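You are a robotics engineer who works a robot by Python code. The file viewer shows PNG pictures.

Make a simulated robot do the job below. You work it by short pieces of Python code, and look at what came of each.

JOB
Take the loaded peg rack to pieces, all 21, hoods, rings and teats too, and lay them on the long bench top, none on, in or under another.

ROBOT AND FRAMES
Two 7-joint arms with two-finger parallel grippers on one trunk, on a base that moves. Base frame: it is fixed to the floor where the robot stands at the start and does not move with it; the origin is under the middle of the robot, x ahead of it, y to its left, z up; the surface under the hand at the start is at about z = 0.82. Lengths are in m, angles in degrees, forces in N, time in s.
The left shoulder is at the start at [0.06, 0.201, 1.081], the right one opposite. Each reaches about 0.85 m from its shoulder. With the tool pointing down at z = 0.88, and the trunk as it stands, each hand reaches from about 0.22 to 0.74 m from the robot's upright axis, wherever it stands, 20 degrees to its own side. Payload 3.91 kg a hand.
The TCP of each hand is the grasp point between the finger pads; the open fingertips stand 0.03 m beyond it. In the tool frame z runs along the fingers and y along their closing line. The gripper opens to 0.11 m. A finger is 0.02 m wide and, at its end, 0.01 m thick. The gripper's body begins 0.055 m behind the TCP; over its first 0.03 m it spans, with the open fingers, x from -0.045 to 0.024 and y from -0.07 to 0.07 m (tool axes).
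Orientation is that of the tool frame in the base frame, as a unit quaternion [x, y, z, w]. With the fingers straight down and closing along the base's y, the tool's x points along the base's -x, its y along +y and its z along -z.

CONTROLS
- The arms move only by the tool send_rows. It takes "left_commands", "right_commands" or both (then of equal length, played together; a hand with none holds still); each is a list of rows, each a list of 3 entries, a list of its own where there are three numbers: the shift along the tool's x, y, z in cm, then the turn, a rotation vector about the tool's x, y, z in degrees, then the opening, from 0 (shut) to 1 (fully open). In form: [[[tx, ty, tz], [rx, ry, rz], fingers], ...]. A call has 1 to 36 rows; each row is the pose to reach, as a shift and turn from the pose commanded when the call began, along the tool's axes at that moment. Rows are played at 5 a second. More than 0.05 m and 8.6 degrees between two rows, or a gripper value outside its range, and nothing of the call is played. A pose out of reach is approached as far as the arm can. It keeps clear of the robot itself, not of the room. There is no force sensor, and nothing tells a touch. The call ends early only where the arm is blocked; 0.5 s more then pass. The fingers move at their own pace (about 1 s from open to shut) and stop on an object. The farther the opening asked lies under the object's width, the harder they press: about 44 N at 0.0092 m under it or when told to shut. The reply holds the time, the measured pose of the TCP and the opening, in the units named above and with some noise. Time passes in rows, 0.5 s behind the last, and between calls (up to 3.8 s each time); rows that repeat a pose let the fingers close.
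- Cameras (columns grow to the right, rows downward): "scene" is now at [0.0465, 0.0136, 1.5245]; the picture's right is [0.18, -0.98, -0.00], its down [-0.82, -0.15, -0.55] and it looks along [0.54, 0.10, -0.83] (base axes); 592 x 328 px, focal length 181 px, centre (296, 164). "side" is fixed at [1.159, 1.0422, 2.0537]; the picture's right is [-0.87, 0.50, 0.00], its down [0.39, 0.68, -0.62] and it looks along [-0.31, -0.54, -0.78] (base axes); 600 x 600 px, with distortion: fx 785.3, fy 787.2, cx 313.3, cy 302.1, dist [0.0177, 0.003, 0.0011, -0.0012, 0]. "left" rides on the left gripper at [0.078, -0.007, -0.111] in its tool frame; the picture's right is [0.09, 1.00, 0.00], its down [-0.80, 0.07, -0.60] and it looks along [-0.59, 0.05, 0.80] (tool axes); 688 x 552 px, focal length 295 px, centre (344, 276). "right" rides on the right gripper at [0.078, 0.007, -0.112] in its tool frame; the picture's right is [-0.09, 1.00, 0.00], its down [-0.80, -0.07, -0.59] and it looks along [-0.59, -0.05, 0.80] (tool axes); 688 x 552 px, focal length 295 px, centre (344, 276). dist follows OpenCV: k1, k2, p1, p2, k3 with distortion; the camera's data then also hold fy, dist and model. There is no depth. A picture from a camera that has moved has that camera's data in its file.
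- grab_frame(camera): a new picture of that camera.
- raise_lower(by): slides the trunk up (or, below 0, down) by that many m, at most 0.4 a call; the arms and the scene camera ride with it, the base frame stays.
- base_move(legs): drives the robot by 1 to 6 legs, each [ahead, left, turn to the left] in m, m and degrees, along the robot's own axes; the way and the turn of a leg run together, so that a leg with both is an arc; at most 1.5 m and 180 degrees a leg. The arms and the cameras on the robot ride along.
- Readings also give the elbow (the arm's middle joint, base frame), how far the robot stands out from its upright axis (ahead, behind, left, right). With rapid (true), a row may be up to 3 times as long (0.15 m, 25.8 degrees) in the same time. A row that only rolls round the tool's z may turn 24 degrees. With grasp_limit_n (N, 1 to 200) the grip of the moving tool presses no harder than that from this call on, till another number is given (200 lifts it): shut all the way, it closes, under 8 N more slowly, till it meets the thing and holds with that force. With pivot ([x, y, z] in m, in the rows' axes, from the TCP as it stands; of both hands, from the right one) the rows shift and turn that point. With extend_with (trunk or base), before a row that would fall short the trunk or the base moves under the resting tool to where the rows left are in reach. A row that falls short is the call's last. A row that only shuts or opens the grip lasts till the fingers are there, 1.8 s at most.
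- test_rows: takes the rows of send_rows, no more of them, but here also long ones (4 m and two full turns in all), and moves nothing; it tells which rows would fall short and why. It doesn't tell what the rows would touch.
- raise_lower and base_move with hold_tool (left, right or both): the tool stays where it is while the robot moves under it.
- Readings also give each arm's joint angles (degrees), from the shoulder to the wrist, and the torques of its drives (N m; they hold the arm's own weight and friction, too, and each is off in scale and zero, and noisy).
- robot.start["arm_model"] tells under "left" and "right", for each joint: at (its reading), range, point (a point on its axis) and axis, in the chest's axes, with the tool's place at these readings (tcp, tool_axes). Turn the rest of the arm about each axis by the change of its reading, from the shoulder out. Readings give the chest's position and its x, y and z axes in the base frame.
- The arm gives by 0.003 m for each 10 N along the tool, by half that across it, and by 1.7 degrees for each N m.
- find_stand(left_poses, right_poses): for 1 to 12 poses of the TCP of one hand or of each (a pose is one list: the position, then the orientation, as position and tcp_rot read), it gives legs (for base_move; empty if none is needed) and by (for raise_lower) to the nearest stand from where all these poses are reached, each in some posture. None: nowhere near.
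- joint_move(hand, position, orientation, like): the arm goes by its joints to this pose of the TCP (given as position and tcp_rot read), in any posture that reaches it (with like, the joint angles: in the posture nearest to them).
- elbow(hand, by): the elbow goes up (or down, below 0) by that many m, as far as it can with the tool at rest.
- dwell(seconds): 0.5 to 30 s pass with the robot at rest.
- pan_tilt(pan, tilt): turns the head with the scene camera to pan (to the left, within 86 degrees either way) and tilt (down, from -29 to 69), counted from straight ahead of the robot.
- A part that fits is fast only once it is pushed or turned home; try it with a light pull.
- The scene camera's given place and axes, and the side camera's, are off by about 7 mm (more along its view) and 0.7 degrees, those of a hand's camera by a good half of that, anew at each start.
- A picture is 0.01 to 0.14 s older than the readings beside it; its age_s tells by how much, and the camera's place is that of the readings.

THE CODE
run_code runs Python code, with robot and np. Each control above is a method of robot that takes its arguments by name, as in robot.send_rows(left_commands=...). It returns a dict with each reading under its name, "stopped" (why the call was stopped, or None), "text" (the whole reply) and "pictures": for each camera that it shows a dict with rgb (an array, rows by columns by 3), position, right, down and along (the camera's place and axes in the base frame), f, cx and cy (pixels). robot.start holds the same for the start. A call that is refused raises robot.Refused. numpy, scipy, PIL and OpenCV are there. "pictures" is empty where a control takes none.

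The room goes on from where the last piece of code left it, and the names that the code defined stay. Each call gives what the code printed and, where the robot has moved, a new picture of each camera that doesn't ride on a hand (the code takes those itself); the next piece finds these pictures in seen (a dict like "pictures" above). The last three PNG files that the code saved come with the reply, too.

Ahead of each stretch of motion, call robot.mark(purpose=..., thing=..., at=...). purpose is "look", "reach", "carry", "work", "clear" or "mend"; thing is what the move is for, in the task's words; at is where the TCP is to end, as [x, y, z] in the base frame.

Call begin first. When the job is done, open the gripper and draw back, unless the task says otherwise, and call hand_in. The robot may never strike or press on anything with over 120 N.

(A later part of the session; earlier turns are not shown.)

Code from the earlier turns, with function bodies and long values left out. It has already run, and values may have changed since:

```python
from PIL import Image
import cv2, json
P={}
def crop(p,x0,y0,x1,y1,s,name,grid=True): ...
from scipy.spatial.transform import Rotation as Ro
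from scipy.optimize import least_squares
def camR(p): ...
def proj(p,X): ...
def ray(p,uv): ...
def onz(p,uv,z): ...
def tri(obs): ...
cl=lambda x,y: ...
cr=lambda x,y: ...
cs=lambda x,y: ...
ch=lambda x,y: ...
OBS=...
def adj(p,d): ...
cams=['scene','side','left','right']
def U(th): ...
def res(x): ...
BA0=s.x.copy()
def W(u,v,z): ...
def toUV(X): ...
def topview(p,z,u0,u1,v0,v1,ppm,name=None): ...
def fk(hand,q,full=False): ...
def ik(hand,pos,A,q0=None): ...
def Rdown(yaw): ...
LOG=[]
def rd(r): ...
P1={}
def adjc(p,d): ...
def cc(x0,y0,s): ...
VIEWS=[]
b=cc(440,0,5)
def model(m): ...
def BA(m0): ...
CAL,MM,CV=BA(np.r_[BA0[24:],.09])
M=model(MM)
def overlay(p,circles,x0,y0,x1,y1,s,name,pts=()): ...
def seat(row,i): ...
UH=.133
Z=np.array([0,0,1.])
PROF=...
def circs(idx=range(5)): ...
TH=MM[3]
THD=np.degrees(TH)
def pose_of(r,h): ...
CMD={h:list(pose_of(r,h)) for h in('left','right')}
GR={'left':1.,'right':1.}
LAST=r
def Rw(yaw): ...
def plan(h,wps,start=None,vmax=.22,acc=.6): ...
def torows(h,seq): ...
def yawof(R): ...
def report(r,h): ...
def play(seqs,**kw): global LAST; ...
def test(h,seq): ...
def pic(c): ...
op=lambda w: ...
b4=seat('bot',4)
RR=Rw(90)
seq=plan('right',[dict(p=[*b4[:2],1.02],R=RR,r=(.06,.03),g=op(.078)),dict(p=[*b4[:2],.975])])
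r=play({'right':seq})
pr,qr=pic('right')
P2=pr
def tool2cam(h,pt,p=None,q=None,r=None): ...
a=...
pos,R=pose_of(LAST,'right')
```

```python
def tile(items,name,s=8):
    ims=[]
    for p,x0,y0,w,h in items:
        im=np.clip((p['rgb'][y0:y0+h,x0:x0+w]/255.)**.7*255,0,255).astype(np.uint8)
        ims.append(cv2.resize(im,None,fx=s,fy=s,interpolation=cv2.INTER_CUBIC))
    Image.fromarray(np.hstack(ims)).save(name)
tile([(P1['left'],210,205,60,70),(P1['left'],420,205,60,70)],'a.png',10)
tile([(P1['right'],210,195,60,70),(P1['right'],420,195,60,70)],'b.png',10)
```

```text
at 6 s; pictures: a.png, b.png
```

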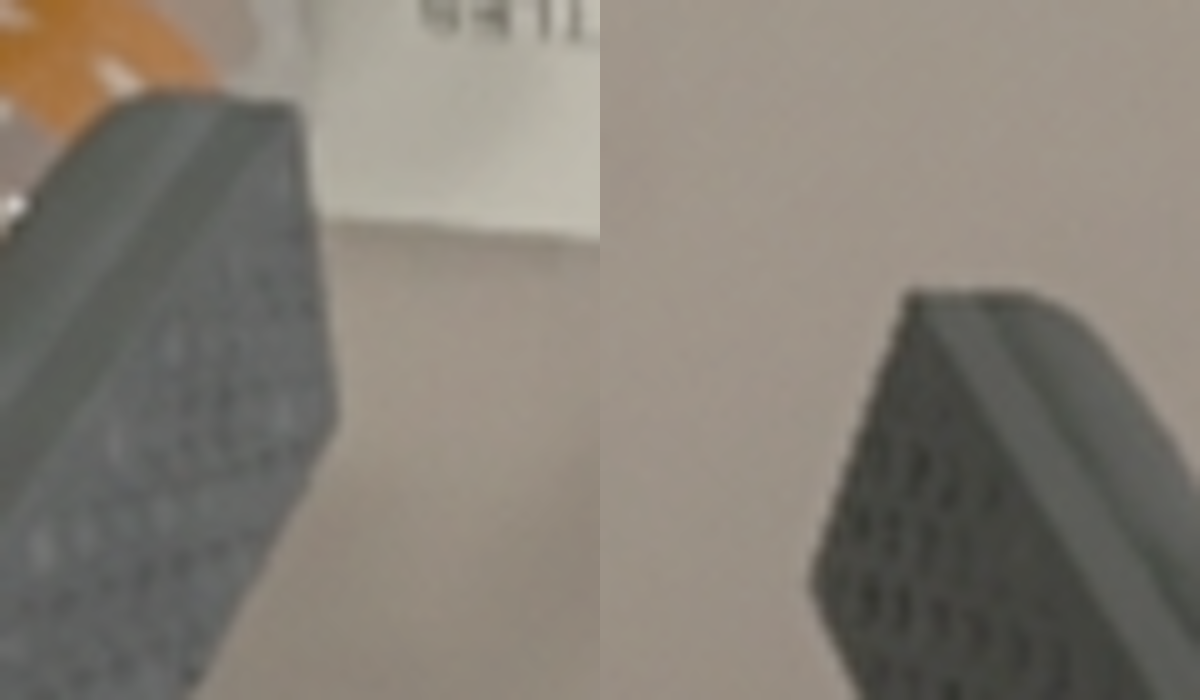

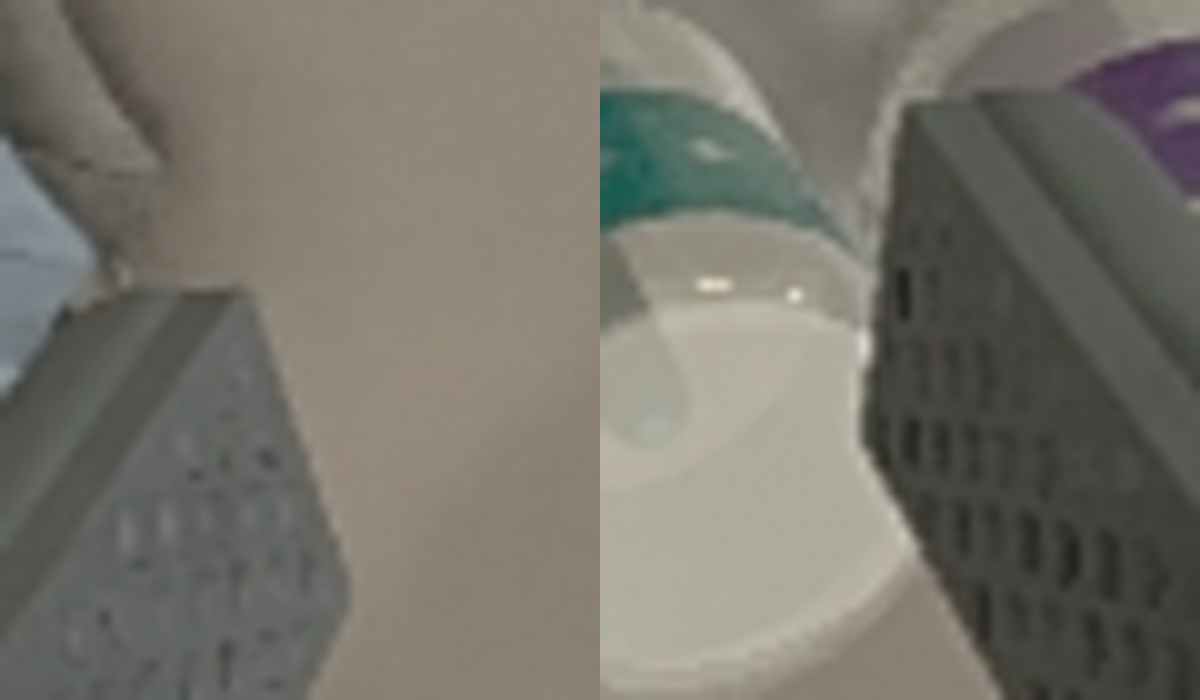

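```python
for c in ['left','right']:
    ps=[robot.grab_frame(camera=c)['pictures'][c] for _ in range(6)]
    print(c,np.array([p['position'] for p in ps]),np.array([p['along'] for p in ps]))
    pos,R=pose_of(LAST,c);print(R.T@(ps[0]['position']-pos));print(np.round(camR(ps[0])@R,4))
    pos,R=pose_of(robot.start,c);print(R.T@(P[c]['position']-pos));print(np.round(camR(P[c])@R,4))
```

```text
left [[0.5929 0.3033 1.2186]
 [0.5929 0.3033 1.2186]
 [0.5929 0.3033 1.2186]
 [0.5929 0.3033 1.2186]
 [0.5929 0.3033 1.2186]
 [0.5929 0.3033 1.2186]] [[ 0.5717 -0.1606 -0.8046]
 [ 0.5717 -0.1606 -0.8046]
 [ 0.5717 -0.1606 -0.8046]
 [ 0.5717 -0.1606 -0.8046]
 [ 0.5717 -0.1606 -0.8046]
 [ 0.5717 -0.1606 -0.8046]]
[ 0.07806972 -0.00769798 -0.11124383]
[[ 0.0856  0.9963  0.001 ]
 [-0.8004  0.0693 -0.5954]
 [-0.5933  0.0501  0.8034]]
[ 0.07794578 -0.0063     -0.11128911]
[[ 8.880e-02  9.960e-01  7.000e-04]
 [-7.987e-01  7.170e-02 -5.974e-01]
 [-5.951e-01  5.250e-02  8.019e-01]]
right [[0.6679 0.0309 1.0859]
 [0.6679 0.0309 1.0859]
 [0.6679 0.0309 1.0859]
 [0.6679 0.0309 1.0859]
 [0.6679 0.0309 1.0859]
 [0.6679 0.0309 1.0859]] [[ 0.2577  0.5357 -0.8041]
 [ 0.2577  0.5357 -0.8041]
 [ 0.2577  0.5357 -0.8041]
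 [ 0.2577  0.5357 -0.8041]
 [ 0.2577  0.5357 -0.8041]
 [ 0.2577  0.5357 -0.8041]]
[ 0.07806512  0.00718709 -0.11034035]
[[-8.630e-02  9.963e-01  2.000e-04]
 [-8.007e-01 -6.930e-02 -5.950e-01]
 [-5.928e-01 -5.150e-02  8.037e-01]]
[ 0.07871364  0.00674259 -0.1094    ]
[[-8.570e-02  9.963e-01 -7.000e-04]
 [-8.008e-01 -6.930e-02 -5.950e-01]
 [-5.928e-01 -5.040e-02  8.038e-01]]
at 6 s; pictures: none, as the robot has not moved
```

```python
def mount(h):
    s=1 if h=='right' else -1
    R=camR(dict(right=[-s*.0866,.9962,0],down=[-.8002,-s*.0696,-.5957],along=[-.5935,-s*.0516,.8032]))
    return dict(position=np.array([.078,s*.007,-.1112]),right=R[0],down=R[1],along=R[2],f=295.2,cx=344.,cy=276.)
a=cc(400,0,5);b=cc(220,130,5)
VIEWS.append(('right',P2,dict(NL=a(736,1169),FL=b(481,615),peg3=a(1061,193),peg4=a(862,779),ring3=a(981,190),ring4=a(804,743),teat3=a(604,246),teat4=a(487,803),bp4=b(599,369))))
FT=[]
a=cc(210,205,10);b=cc(360,205,10)
FT+=[('left',.1098,[a(300,103),a(340,421),b(907,289),b(809,585)])]
a=cc(210,195,10);b=cc(360,195,10)
FT+=[('right',.1101,[a(251,287),a(354,590),b(906,104),b(863,440)])]
b=cc(220,130,5)
FT+=[('right',.0781,[b(222,456),b(265,612),b(991,391),b(982,560)])]
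def BA(m0):
    nm=len(m0);nv=len(VIEWS)
    def res(x,show=False):
        M=model(x[24:24+nm]);r=[]
        for j,(c,p,o) in enumerate(VIEWS):
            i=cams.index(c);e=x[24+nm+6*j:30+nm+6*j];q=adjc(p,x[6*i:6*i+6]+e)
            ks=list(o);d=proj(q,np.array([M[k] for k in ks]))-np.array([o[k] for k in ks])
            if show: print(c,np.round(np.sqrt((d**2).mean()),2))
            r+=list((d/np.array([[1.2 if k[:3]=='bot' else .8 if k[:2] in('bp','ri','te') else .4] for k in ks])).ravel())
            r+=list(e[:3]/.0003)+list(e[3:]/np.radians(.05))
        hw,tz,x0,dw=x[-4:]
        for c,w,uv in FT:
            i=cams.index(c);q=adjc(mount(c),x[6*i:6*i+6]);y=w/2+dw
            d=proj(q,np.array([[x0+hw,-y,tz],[x0-hw,-y,tz],[x0+hw,y,tz],[x0-hw,y,tz]]))-np.array(uv);r+=list(d.ravel()/.5)
            if show: print('ft',c,np.round(d.ravel(),1))
        r+=[(hw-.01)/.001,(tz-.03)/.0006,x0/.0003,dw/.0003]
        for i,c in enumerate(cams):
            s=1 if i<2 else .55
            r+=list(x[6*i:6*i+3]/(.005*s))+list(x[6*i+3:6*i+6]/np.radians(.5*s))
        return np.array(r)
    s=least_squares(res,np.r_[np.zeros(24),m0,np.zeros(6*nv),.01,.03,0,0]);res(s.x,True)
    print(np.round(s.x[:24].reshape(4,6)*[1e3,1e3,1e3,57.3,57.3,57.3],2));print(np.round(s.x[24:24+nm],4),np.degrees(s.x[27]),np.sqrt(np.mean(s.fun**2)),s.x[-4:])
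    print('sd',np.round(np.sqrt(np.diag(np.linalg.inv(s.jac.T@s.jac)))[24:24+nm],4))
    CAL={c:s.x[6*i:6*i+6] for i,c in enumerate(cams)}
    CV=[adjc(p,CAL[c]+s.x[24+nm+6*j:30+nm+6*j]) for j,(c,p,o) in enumerate(VIEWS)]
    return CAL,s.x[24:24+nm],CV
CAL,MM,CV=BA(MM);M=model(MM)
for k in ['NR','FL','ring0','ring4','teat0','teat4','bot0','bot4','bp0']: print(k,np.round(toUV(M[k]),4))
def tcp_cam(h):
    p=robot.grab_frame(camera=h)['pictures'][h];m=mount(h);R=camR(p).T@camR(m);return p['position']-R@m['position'],R
p,R=tcp_cam('right');print(toUV(p),yawof(R),R[:,2])
overlay(CV[-1],circs([3,4]),240,0,660,280,3,'r.png')
```

```text
scene 0.25
side 0.38
left 0.46
right 0.34
left 0.6
right 0.45
right 0.64
ft left [-0.   0.4  0.2  0.6 -0.  -0.6 -0.4 -0.5]
ft right [-0.6  0.2 -0.2  0.8 -0.1  0.1 -0.2 -0.2]
ft right [ 0.2  0.1  0.3  0.1  0.1  0.  -0.2 -0.8]
[[ 3.37 -1.37  2.09  0.21  0.02  0.24]
 [ 2.03 -0.57 -0.18  0.06 -0.09 -0.11]
 [ 0.51 -1.95 -0.28  0.05  0.25  0.29]
 [ 0.93  1.75  3.02  0.32  0.02 -0.26]]
[ 0.4138 -0.1088  0.8261 -0.3604  0.2311  0.3833  0.032   0.0662  0.0274
  0.0796  0.1965  0.0211  0.0348  0.0335  0.1023  0.0836] -20.646782007448834 0.6994325480499396 [0.00958091 0.02988662 0.00016632 0.00043912]
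sd [0.0005 0.0005 0.0011 0.0013 0.0005 0.0006 0.0003 0.0001 0.0002 0.0003
 0.0005 0.0005 0.0004 0.0005 0.001  0.0008]
NR [0.4255 0.0456 0.8261]
FL [0.6552 0.4297 0.8261]
ring0 [0.4528 0.0776 0.8472]
ring4 [0.4519 0.3422 0.8472]
teat0 [0.5049 0.0778 0.8596]
teat4 [0.504  0.3424 0.8596]
bot0 [0.6218 0.0782 0.9284]
bot4 [0.6209 0.3428 0.9284]
bp0 [0.6218 0.0782 0.9097]
[0.61999495 0.34438152 0.97457557] 89.9254888217356 [-2.96577505e-03 -3.26039943e-04 -9.99995549e-01]
at 6 s; pictures: r.png
```

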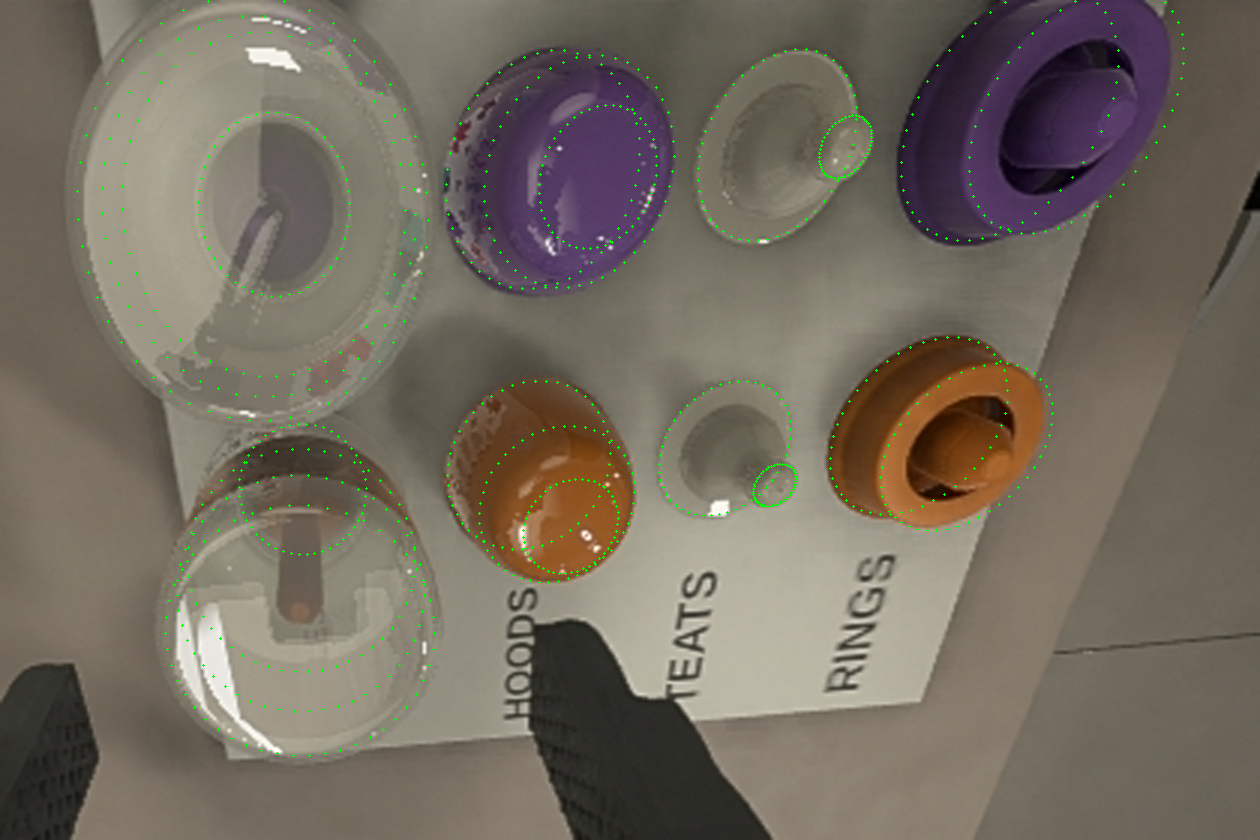

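```python
TH=MM[3];uu,vv=U(TH);THD=np.degrees(TH);RR=Rw(90)
def sync(h):
    p,R=tcp_cam(h);d=p-CMD[h][0];CMD[h]=[p,R];return np.round(toUV(d)*1e3,1)
print(sync('right'))
b4=seat('bot',4);ZB=.916
seq=plan('right',[dict(p=[*b4[:2],ZB],R=RR,v=.12)]);seq.append((seq[-1][0],RR,0.))
r=play({'right':seq},grasp_limit_n=15)
print(toUV(tcp_cam('right')[0]),r['right_joint torques'])
pa,qa=pic('right');sa,_=pic('side')
robot.mark(purpose='work',thing='orange bottle, pull off its peg',at=[*map(float,b4[:2]),1.02])
r=play({'right':plan('right',[dict(p=[*b4[:2],ZB+.012],v=.03)])})
print(toUV(tcp_cam('right')[0]),r['right_joint torques'])
pb,qb=pic('right');sb,_=pic('side')
overlay(qa,circs([3,4]),100,0,688,340,2,'a.png');overlay(qb,circs([3,4]),100,0,688,340,2,'b.png')
tile([(sa,230,200,160,130),(sb,230,200,160,130)],'c.png',4)
```

```text
[ 1.4  1.8 -0.4]
t 9.5 right uvz [0.6206 0.3401 0.9175] err mm [-1.4 -0.6  1.5] rot err [ 0.16 -0.03  0.03] w 0.0557 q [-11.3, 68.4, 37.4, 70.3, -55.3, 72.1, -29.2] chest z 1.0796 stopped None
[0.61934733 0.33969641 0.91780648] [-5.39, -16.02, 5.03, -4.35, -0.07, -0.01, 0.01]
t 10.6 right uvz [0.6215 0.3391 0.9299] err mm [-0.6 -1.5  1.9] rot err [ 0.16 -0.03  0.03] w 0.0557 q [-11.6, 67.3, 37.8, 70.0, -54.6, 73.3, -29.6] chest z 1.0796 stopped None
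[0.62097308 0.34010302 0.92977125] [-5.11, -16.17, 5.46, -4.15, 0.0, 0.06, -0.05]
at 11 s; pictures: scene, side, a.png, b.png, c.png
```

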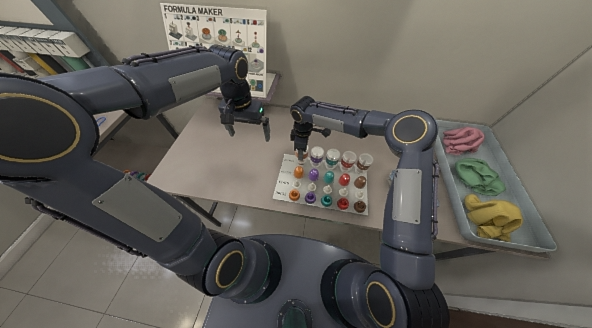

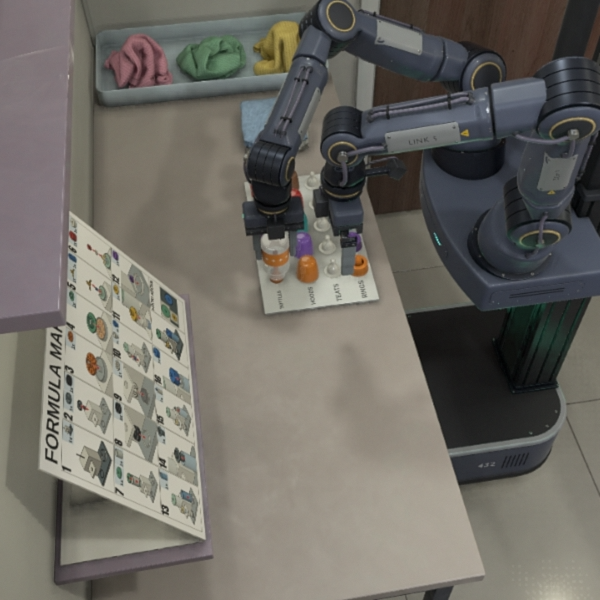

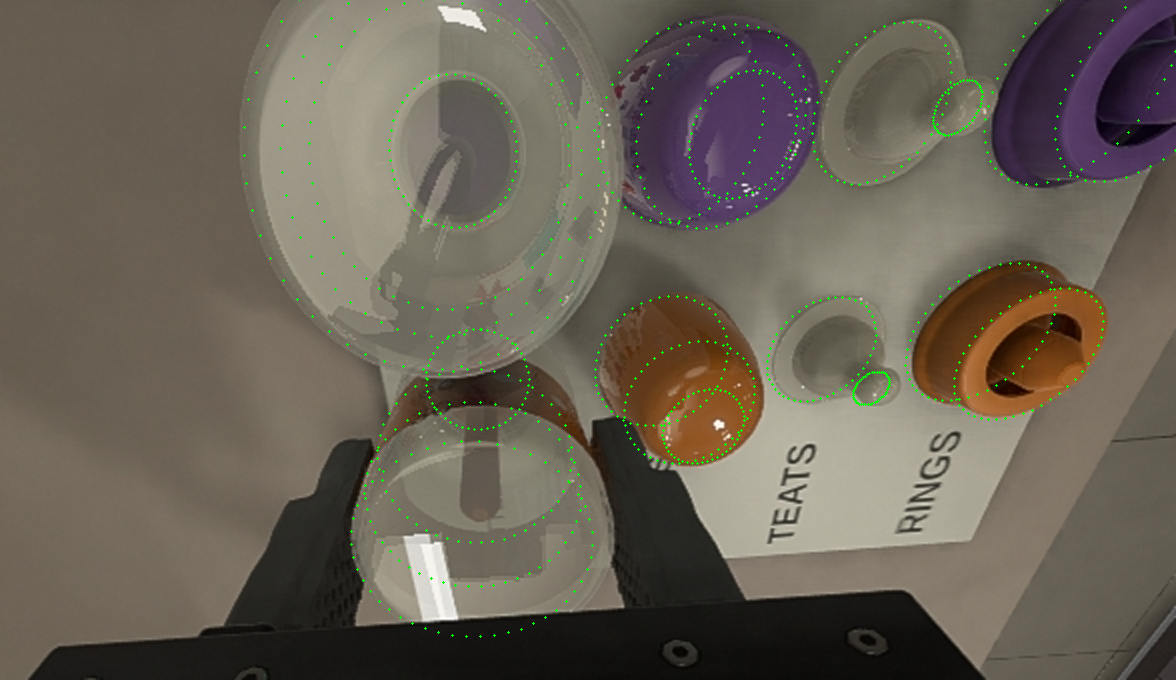

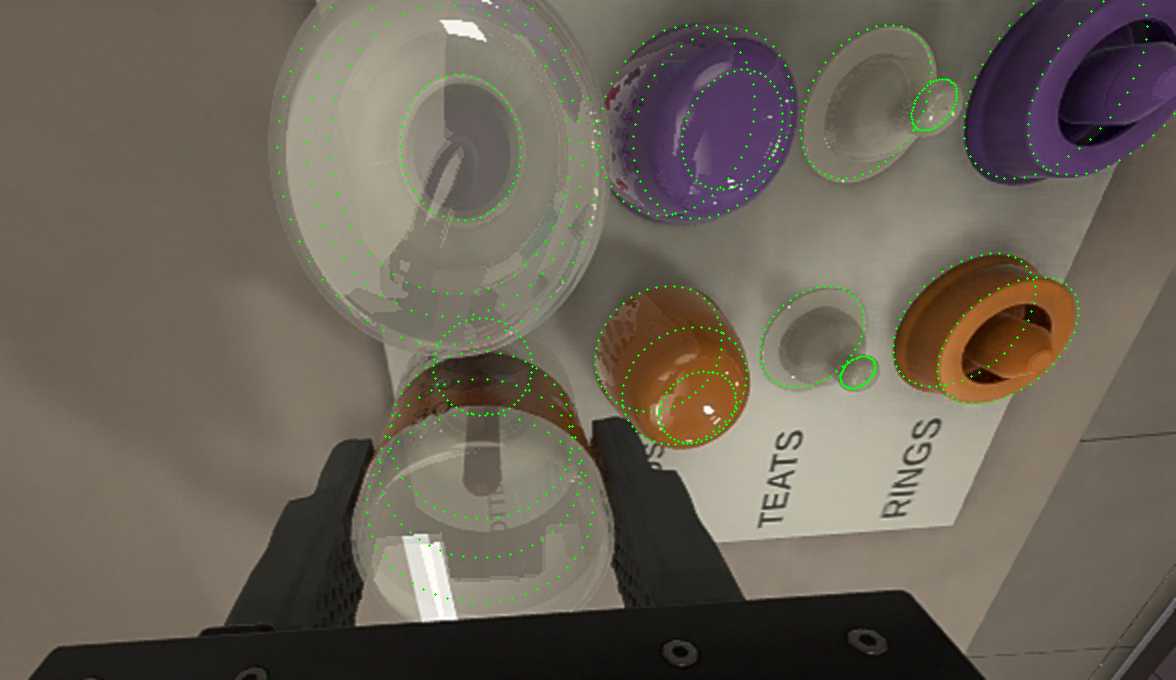

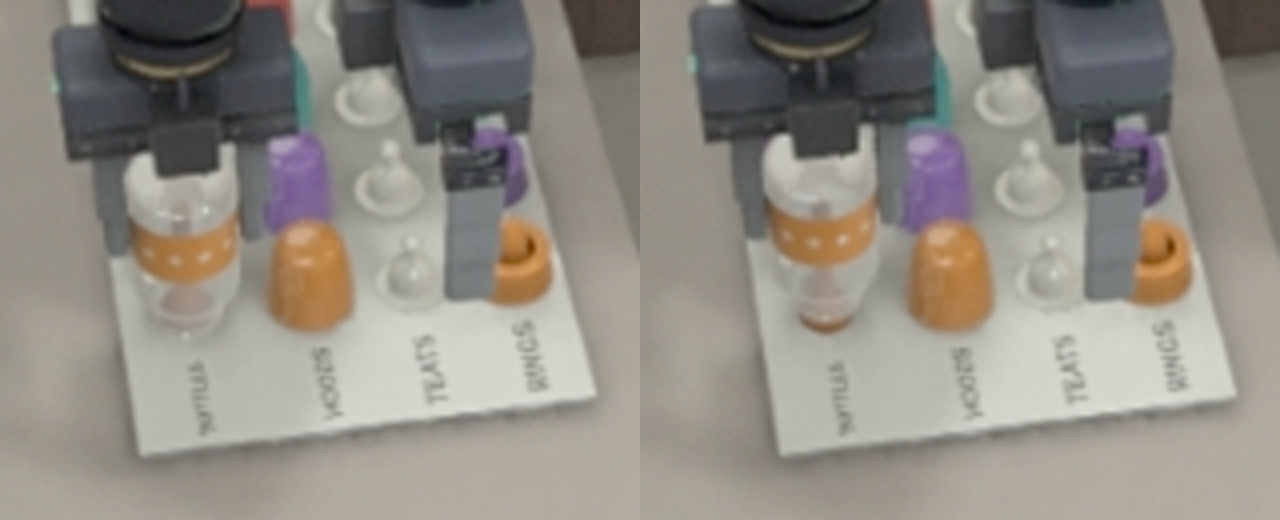

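```python
CMD['right'][0]=CMD['right'][0]+W(-.0005,-.0005,.0014)
ZT=.8203
def carry_seq(h,src,dst,ztop,zmid,zend,r1=(.02,.03),r2=(.035,.04),slow=.012,start=None,vup=.16):
    return plan(h,[dict(p=[*src[:2],ztop],r=r1,v=vup),dict(p=[*dst[:2],zmid],r=r2),dict(p=[*dst[:2],zend+slow],v=.16),dict(p=[*dst[:2],zend],v=.035)],start=start)
BOTV={4:.335,3:.255,2:.175,1:.095,0:.015};PL={}
dst=W(.718,BOTV[4],ZT+.0917-.0005)
seq=carry_seq('right',CMD['right'][0],dst,1.027,1.012,dst[2]);test('right',seq)
for p,R,g in seq: print(np.round(toUV(p),3),g)
robot.mark(purpose='carry',thing='orange bottle',at=dst.tolist())
r=play({'right':seq});print(toUV(tcp_cam('right')[0]),r['right_joint torques'])
pc,qc=pic('right');sc,qs=pic('side')
overlay(qc,circs([3,4])+[(W(.718,BOTV[4],ZT),.018),(W(.718,BOTV[4],ZT+.099),.027)],100,0,688,340,2,'a.png')
overlay(qs,[(W(.718,BOTV[4],ZT),.018)],190,200,330,320,7,'b.png')
```

```text
12 rows; every row is in reach
[0.622 0.34  0.94 ] 0.0
[0.622 0.34  0.969] 0.0
[0.622 0.34  0.999] 0.0
[0.627 0.34  1.02 ] 0.0
[0.657 0.338 1.022] 0.0
[0.696 0.336 1.014] 0.0
[0.715 0.335 0.991] 0.0
[0.718 0.335 0.961] 0.0
[0.718 0.335 0.936] 0.0
[0.718 0.335 0.923] 0.0
[0.718 0.335 0.916] 0.0
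[0.718 0.335 0.912] 0.0
t 13.2 right uvz [0.7179 0.3333 0.9105] err mm [-0.1 -1.7 -1. ] rot err [ 0.16 -0.03  0.03] w 0.0557 q [-14.3, 80.6, 37.6, 39.2, -56.0, 81.5, -47.1] chest z 1.0821 stopped None
[0.71723755 0.334571   0.91126408] [-6.47, -18.73, 3.71, -3.72, -0.13, -0.08, 0.01]
at 13 s; pictures: scene, side, a.png, b.png
```

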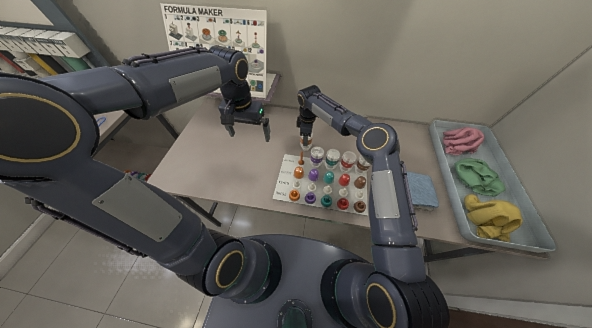

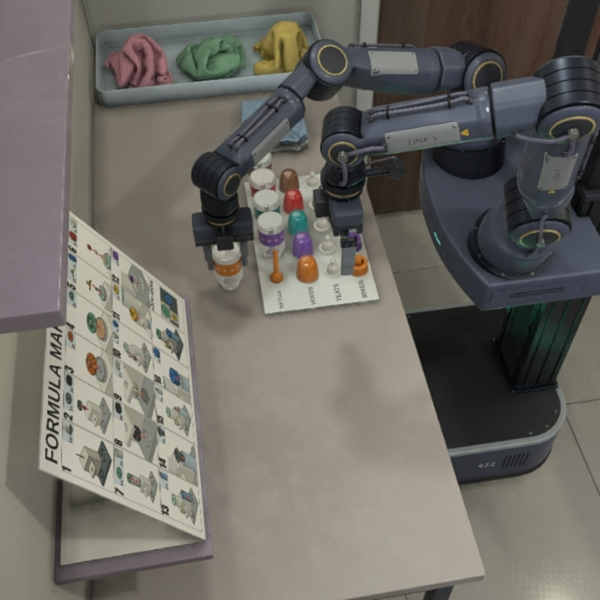

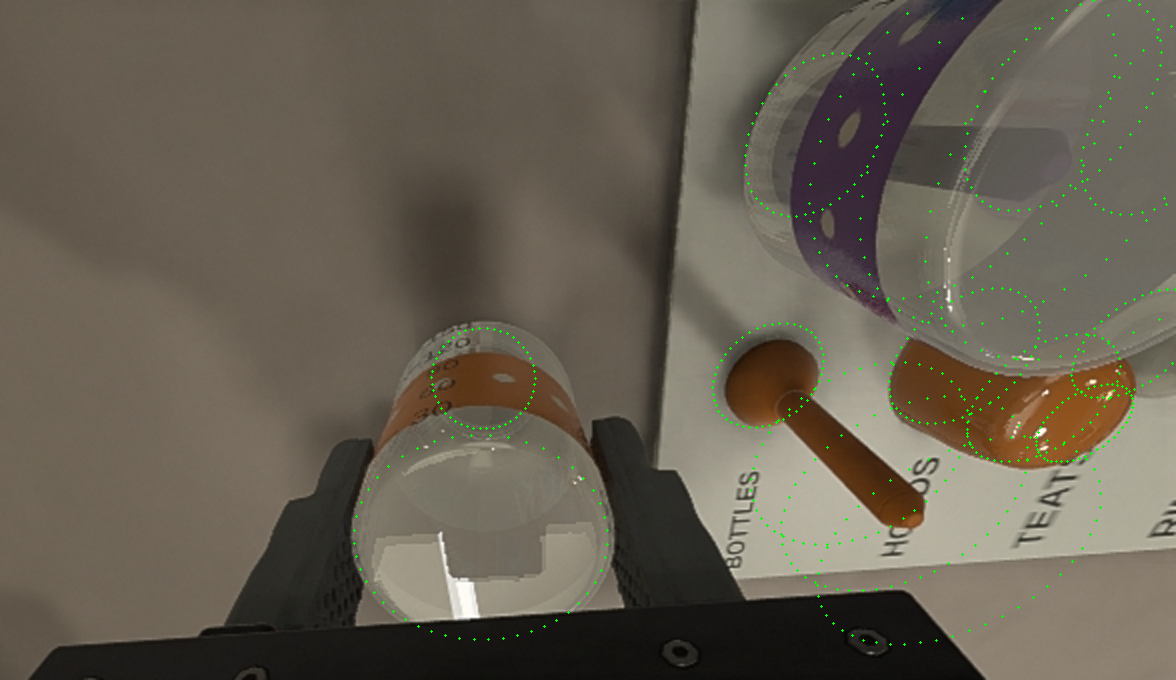

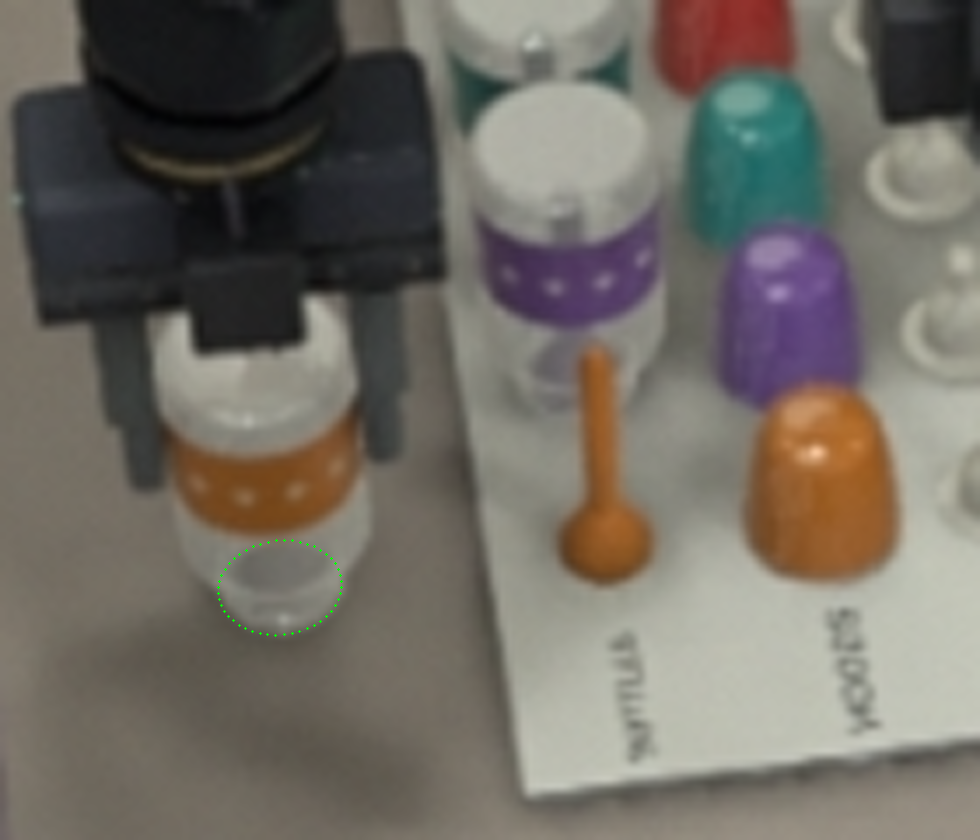

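```python
def lines(p,segs,x0,y0,x1,y1,s,name,gam=.8):
    im=np.clip((p['rgb'][y0:y1,x0:x1]/255.)**gam*255,0,255).astype(np.uint8)
    c=cv2.resize(im,None,fx=s,fy=s,interpolation=cv2.INTER_CUBIC)
    for (A,B,col) in segs:
        q=(proj(p,np.linspace(A,B,60))-[x0,y0]+.5)*s
        for a in q: cv2.circle(c,(int(round(a[0])),int(round(a[1]))),1,col,-1)
    Image.fromarray(c).save(name)
M=model(MM)
lines(qc,[(M['FR'],M['FL'],(0,255,0)),(M['FR']-.006*Z,M['FL']-.006*Z,(255,0,0))],400,0,480,120,10,'a.png')
from scipy.ndimage import map_coordinates
def edgeprof(q,A,B,hs):
    g=q['rgb'].astype(float).mean(2);o=[]
    for h in hs:
        m=proj(q,np.linspace(A,B,150)+h*Z);o.append(map_coordinates(g,[m[:,1],m[:,0]],order=1).mean())
    return np.round(o)
hs=np.arange(.008,-.022,-.001);print(np.round(hs*1e3))
print(edgeprof(qc,M['FR']+.19*vv,M['FR']+.26*vv,hs))
print(edgeprof(CV[2],M['NR']+.33*vv,M['NR']+.38*vv,hs))
print(edgeprof(CV[3],M['NR']+.01*vv,M['NR']+.38*vv,hs))
print(edgeprof(CV[1],M['NL']+.01*uu,M['NL']+.22*uu,hs))
tile([(pb,270,150,150,170),(pc,270,150,150,170)],'b.png',4)
```

```text
[  8.   7.   6.   5.   4.   3.   2.   1.   0.  -1.  -2.  -3.  -4.  -5.
  -6.  -7.  -8.  -9. -10. -11. -12. -13. -14. -15. -16. -17. -18. -19.
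 -20. -21.]
[104. 104. 104. 105. 104. 100.  94.  86.  73.  57.  45.  39.  38.  38.
  39.  40.  41.  42.  43.  44.  45.  46.  48.  50.  51.  53.  54.  56.
  57.  59.]
[204. 205. 205. 205. 203. 197. 187. 171. 153. 136. 120. 109. 102.  98.
  98.  99. 101. 103. 106. 107. 109. 111. 113. 115. 117. 120. 122. 124.
 127. 128.]
[135. 136. 136. 135. 133. 131. 127. 122. 116. 110. 104.  97.  91.  86.
  81.  78.  75.  73.  71.  70.  70.  70.  70.  70.  71.  72.  72.  73.
  74.  75.]
[194. 196. 197. 197. 196. 194. 188. 178. 164. 147. 131. 118. 107. 100.
  96.  96.  97. 100. 103. 107. 110. 113. 116. 119. 121. 123. 126. 128.
 130. 132.]
at 13 s; pictures: a.png, b.png
```

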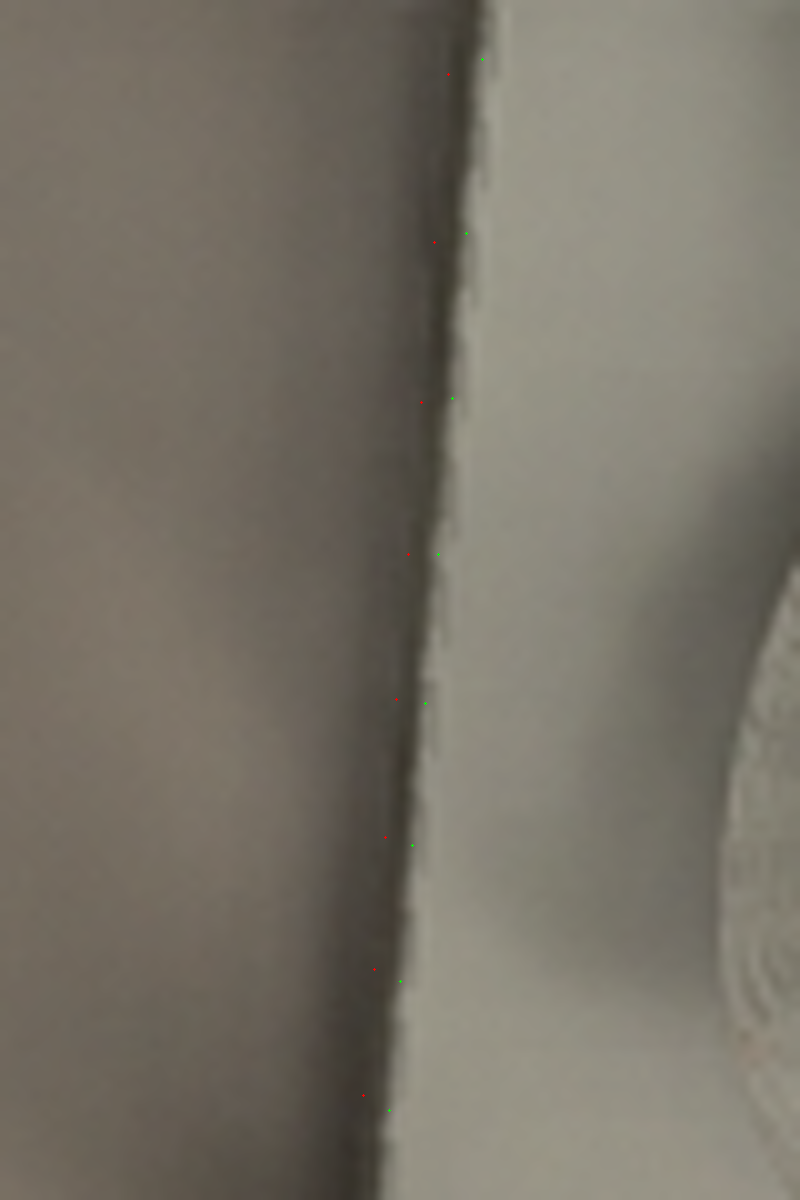

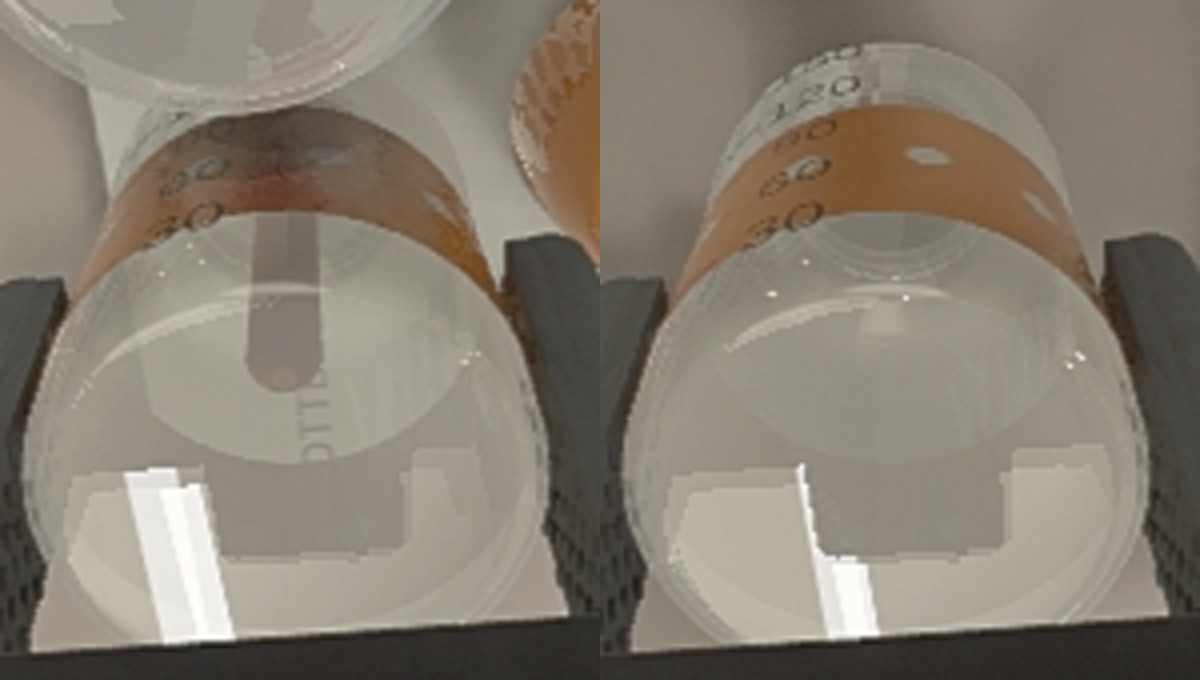

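```python
def edge_u(q,v0,v1,z=.82,us=np.arange(.36,.405,.0005)):
    g=q['rgb'].astype(float);o=[]
    for u in us:
        m=proj(q,np.linspace(W(u,v0,z),W(u,v1,z),100))
        ok=(m[:,0]>1)&(m[:,0]<g.shape[1]-2)&(m[:,1]>1)&(m[:,1]<g.shape[0]-2)
        o.append([map_coordinates(g[...,k],[m[ok,1],m[ok,0]],order=1).mean() if ok.any() else np.nan for k in range(3)])
    return us,np.array(o)
import importlib
try:
    import matplotlib;matplotlib.use('Agg');import matplotlib.pyplot as plt;print('mpl')
except Exception as e: print(e)
pl,ql=pic('left')
for nme,q,v0,v1 in [('L0',CV[2],.3,.45),('R0',CV[3],.25,.4),('side',CV[1],.35,.5),('P2',CV[6],.33,.45),('pa',qa,.35,.45),('pb',qb,.35,.45),('pc',qc,.42,.48),('L1',CV[4],.75,.9),('side',CV[1],.75,.9)]:
    us,o=edge_u(q,v0,v1);l=o.mean(1);d=np.abs(np.gradient(l));i=np.nanargmax(d);w=d[max(i-3,0):i+4]
    print(nme,np.round(toUV(q['position']),3),'edge u',round((us[max(i-3,0):i+4]*w).sum()/w.sum(),4),np.round(l[10:70:2]))
```

```text
No module named 'matplotlib'
L0 [0.238 0.333 1.218] edge u 0.3805 [ 97.  97.  97.  97.  97.  96.  96.  95.  94.  94.  94.  94.  94.  94.
 100. 114. 129. 141. 147. 149. 149. 149. 149. 149. 149. 149. 149. 149.
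 149. 149.]
R0 [ 0.371 -0.002  1.2  ] edge u 0.3722 [ 91.  90.  90.  90.  91.  87.  70.  71.  91.  93.  91.  90.  89.  89.
  89.  88.  87.  97. 108. 113. 114. 113. 112. 113. 112. 112. 112. 112.
 112. 112.]
side [0.715 1.384 2.054] edge u 0.3815 [ 22.  23.  24.  25.  26.  27.  28.  29.  31.  32.  33.  34.  34.  36.
  43.  59.  82. 109. 132. 144. 150. 151. 150. 150. 150. 150. 150. 150.
 149. 149.]
P2 [0.613 0.267 1.085] edge u 0.3845 [ 99.  99. 100. 100. 100. 101. 101. 101. 101. 101. 101. 101. 101. 101.
 101. 101. 101. 101. 101. 105. 113. 117. 117. 117. 117. 118. 117. 117.
 118. 118.]
pa [0.612 0.265 1.028] edge u 0.3806 [ 93.  93.  93.  93.  93.  93.  93.  94.  94.  94.  94.  94.  94.  94.
  94.  97. 108. 115. 115. 115. 116. 116. 116. 116. 116. 116. 116. 116.
 116. 116.]
pb [0.613 0.265 1.04 ] edge u 0.3827 [ 97.  98.  98.  98.  98.  98.  98.  98.  98.  98.  99.  99.  99.  99.
  99.  99.  98. 101. 112. 119. 119. 119. 120. 120. 120. 120. 120. 120.
 120. 120.]
Traceback (most recent call last):
  File "code17", line 15, in <module>
    us,o=edge_u(q,v0,v1);l=o.mean(1);d=np.abs(np.gradient(l));i=np.nanargmax(d);w=d[max(i-3,0):i+4]
                                                                ~~~~~~~~~~~~^^^
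ValueError: All-NaN slice encountered
at 13 s; pictures: none, as the robot has not moved
```

```python
def edge_at(q,v0,v1,z,u0,u1,sign=None):
    us,o=edge_u(q,v0,v1,z,np.arange(u0,u1,.0002));l=o.mean(1);d=np.gradient(cv2.GaussianBlur(l[:,None],(1,0),1,sigmaY=2)[:,0]);d=d if sign is None else d*sign
    i=np.nanargmax(d);a,b=max(i-6,0),i+7;w=np.maximum(d[a:b],0);return (us[a:b]*w).sum()/w.sum()
rows=[]
for nme,q,v0,v1 in [('L0',CV[2],.385,.42),('R0',CV[3],.385,.42),('side',CV[1],.385,.42),('P2',CV[6],.385,.42),('pa',qa,.385,.42),('pb',qb,.385,.42),('scene',CV[0],.385,.42)]:
    e=edge_at(q,v0,v1,.82,.376,.392,1);k=edge_at(q,v0,v1,.8261,.418,.431,1);c=toUV(q['position']);tn=(c[0]-.38)/(c[2]-.82)
    print(nme,'tan',round(tn,2),'bench',round(e,4),'rack',round(k,4),'diff',round(k-e,4))
crop(P2,520,100,688,300,6,'a.png');crop(P['right'],480,110,688,230,6,'b.png');crop(sc,240,270,420,330,7,'c.png')
```

```text
L0 tan -0.36 bench 0.38 rack 0.4256 diff 0.0456
R0 tan -0.02 bench 0.3812 rack 0.4252 diff 0.044
side tan 0.27 bench 0.3816 rack 0.4256 diff 0.044
P2 tan 0.88 bench 0.3844 rack 0.4256 diff 0.0412
pa tan 1.12 bench 0.3806 rack 0.422 diff 0.0414
pb tan 1.06 bench 0.3828 rack 0.424 diff 0.0412
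scene tan -0.48 bench 0.3788 rack 0.4248 diff 0.046
at 13 s; pictures: a.png, b.png, c.png
```

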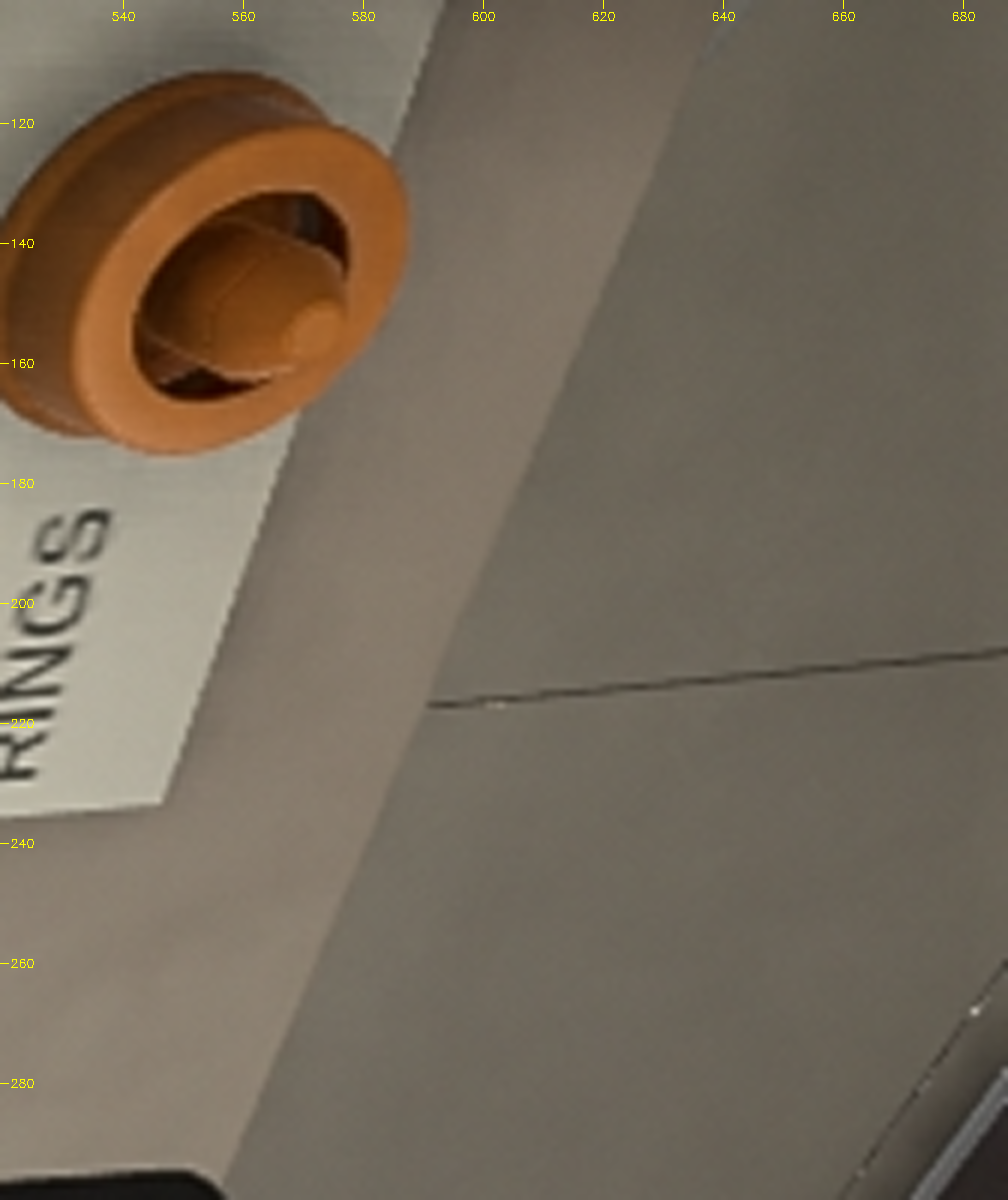

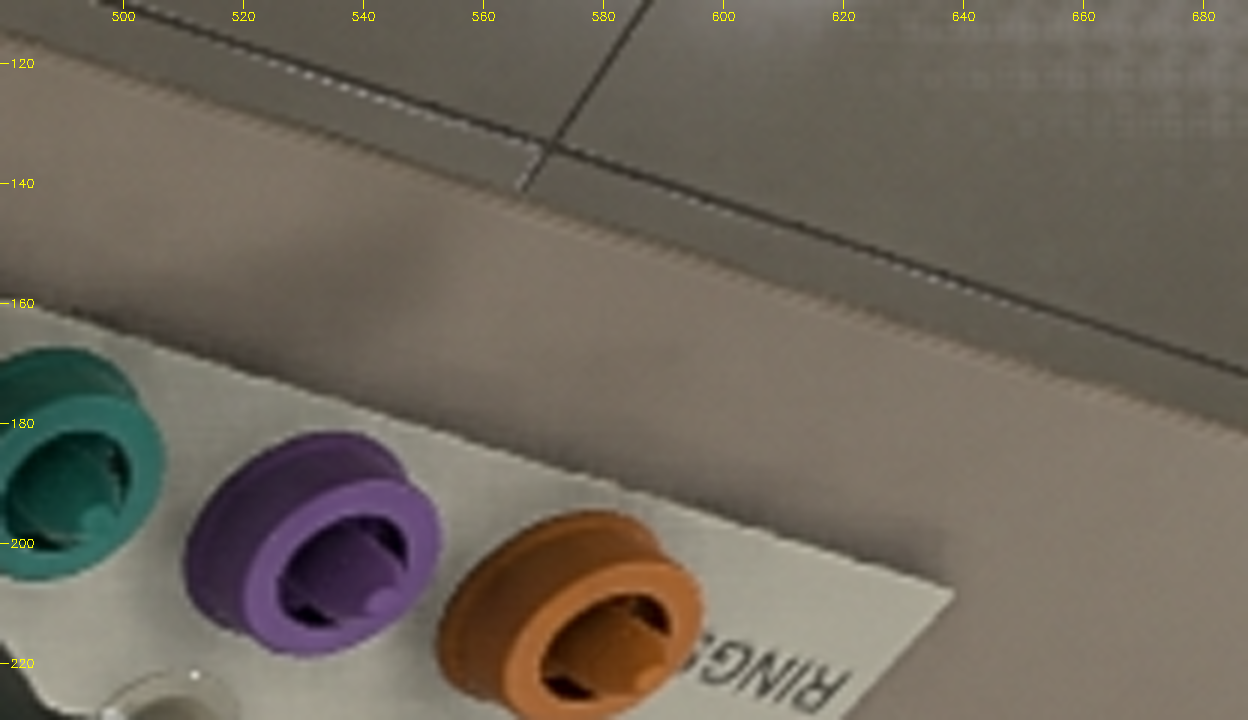

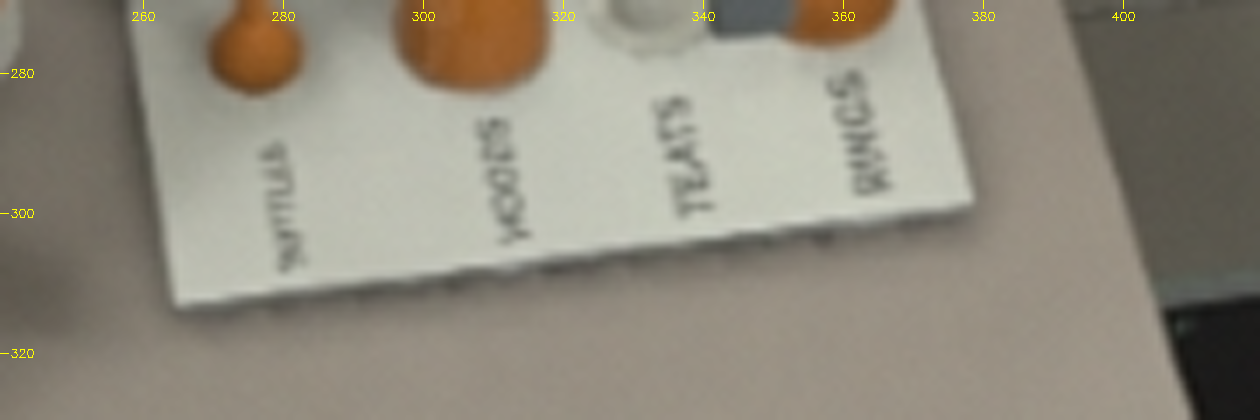

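```python
ZT=.817
p=CMD['right'][0].copy();p[2]-=.0035
robot.mark(purpose='carry',thing='orange bottle',at=p.tolist())
r=play({'right':plan('right',[dict(p=p,v=.02)])});print(toUV(tcp_cam('right')[0]),r['right_joint torques'])
pd,qd=pic('right');tile([(pc,270,150,150,170),(pd,270,150,150,170)],'b.png',4)
```

```text
t 13.7 right uvz [0.7181 0.3349 0.9093] err mm [ 0.1 -0.1  1.3] rot err [ 0.16 -0.03  0.03] w 0.0557 q [-14.3, 80.8, 37.5, 39.1, -56.0, 81.4, -47.1] chest z 1.0821 stopped None
[0.71665763 0.33489025 0.90855688] [-6.67, -16.59, 3.1, -4.07, -0.1, -0.27, -0.04]
at 14 s; pictures: scene, side, b.png
```

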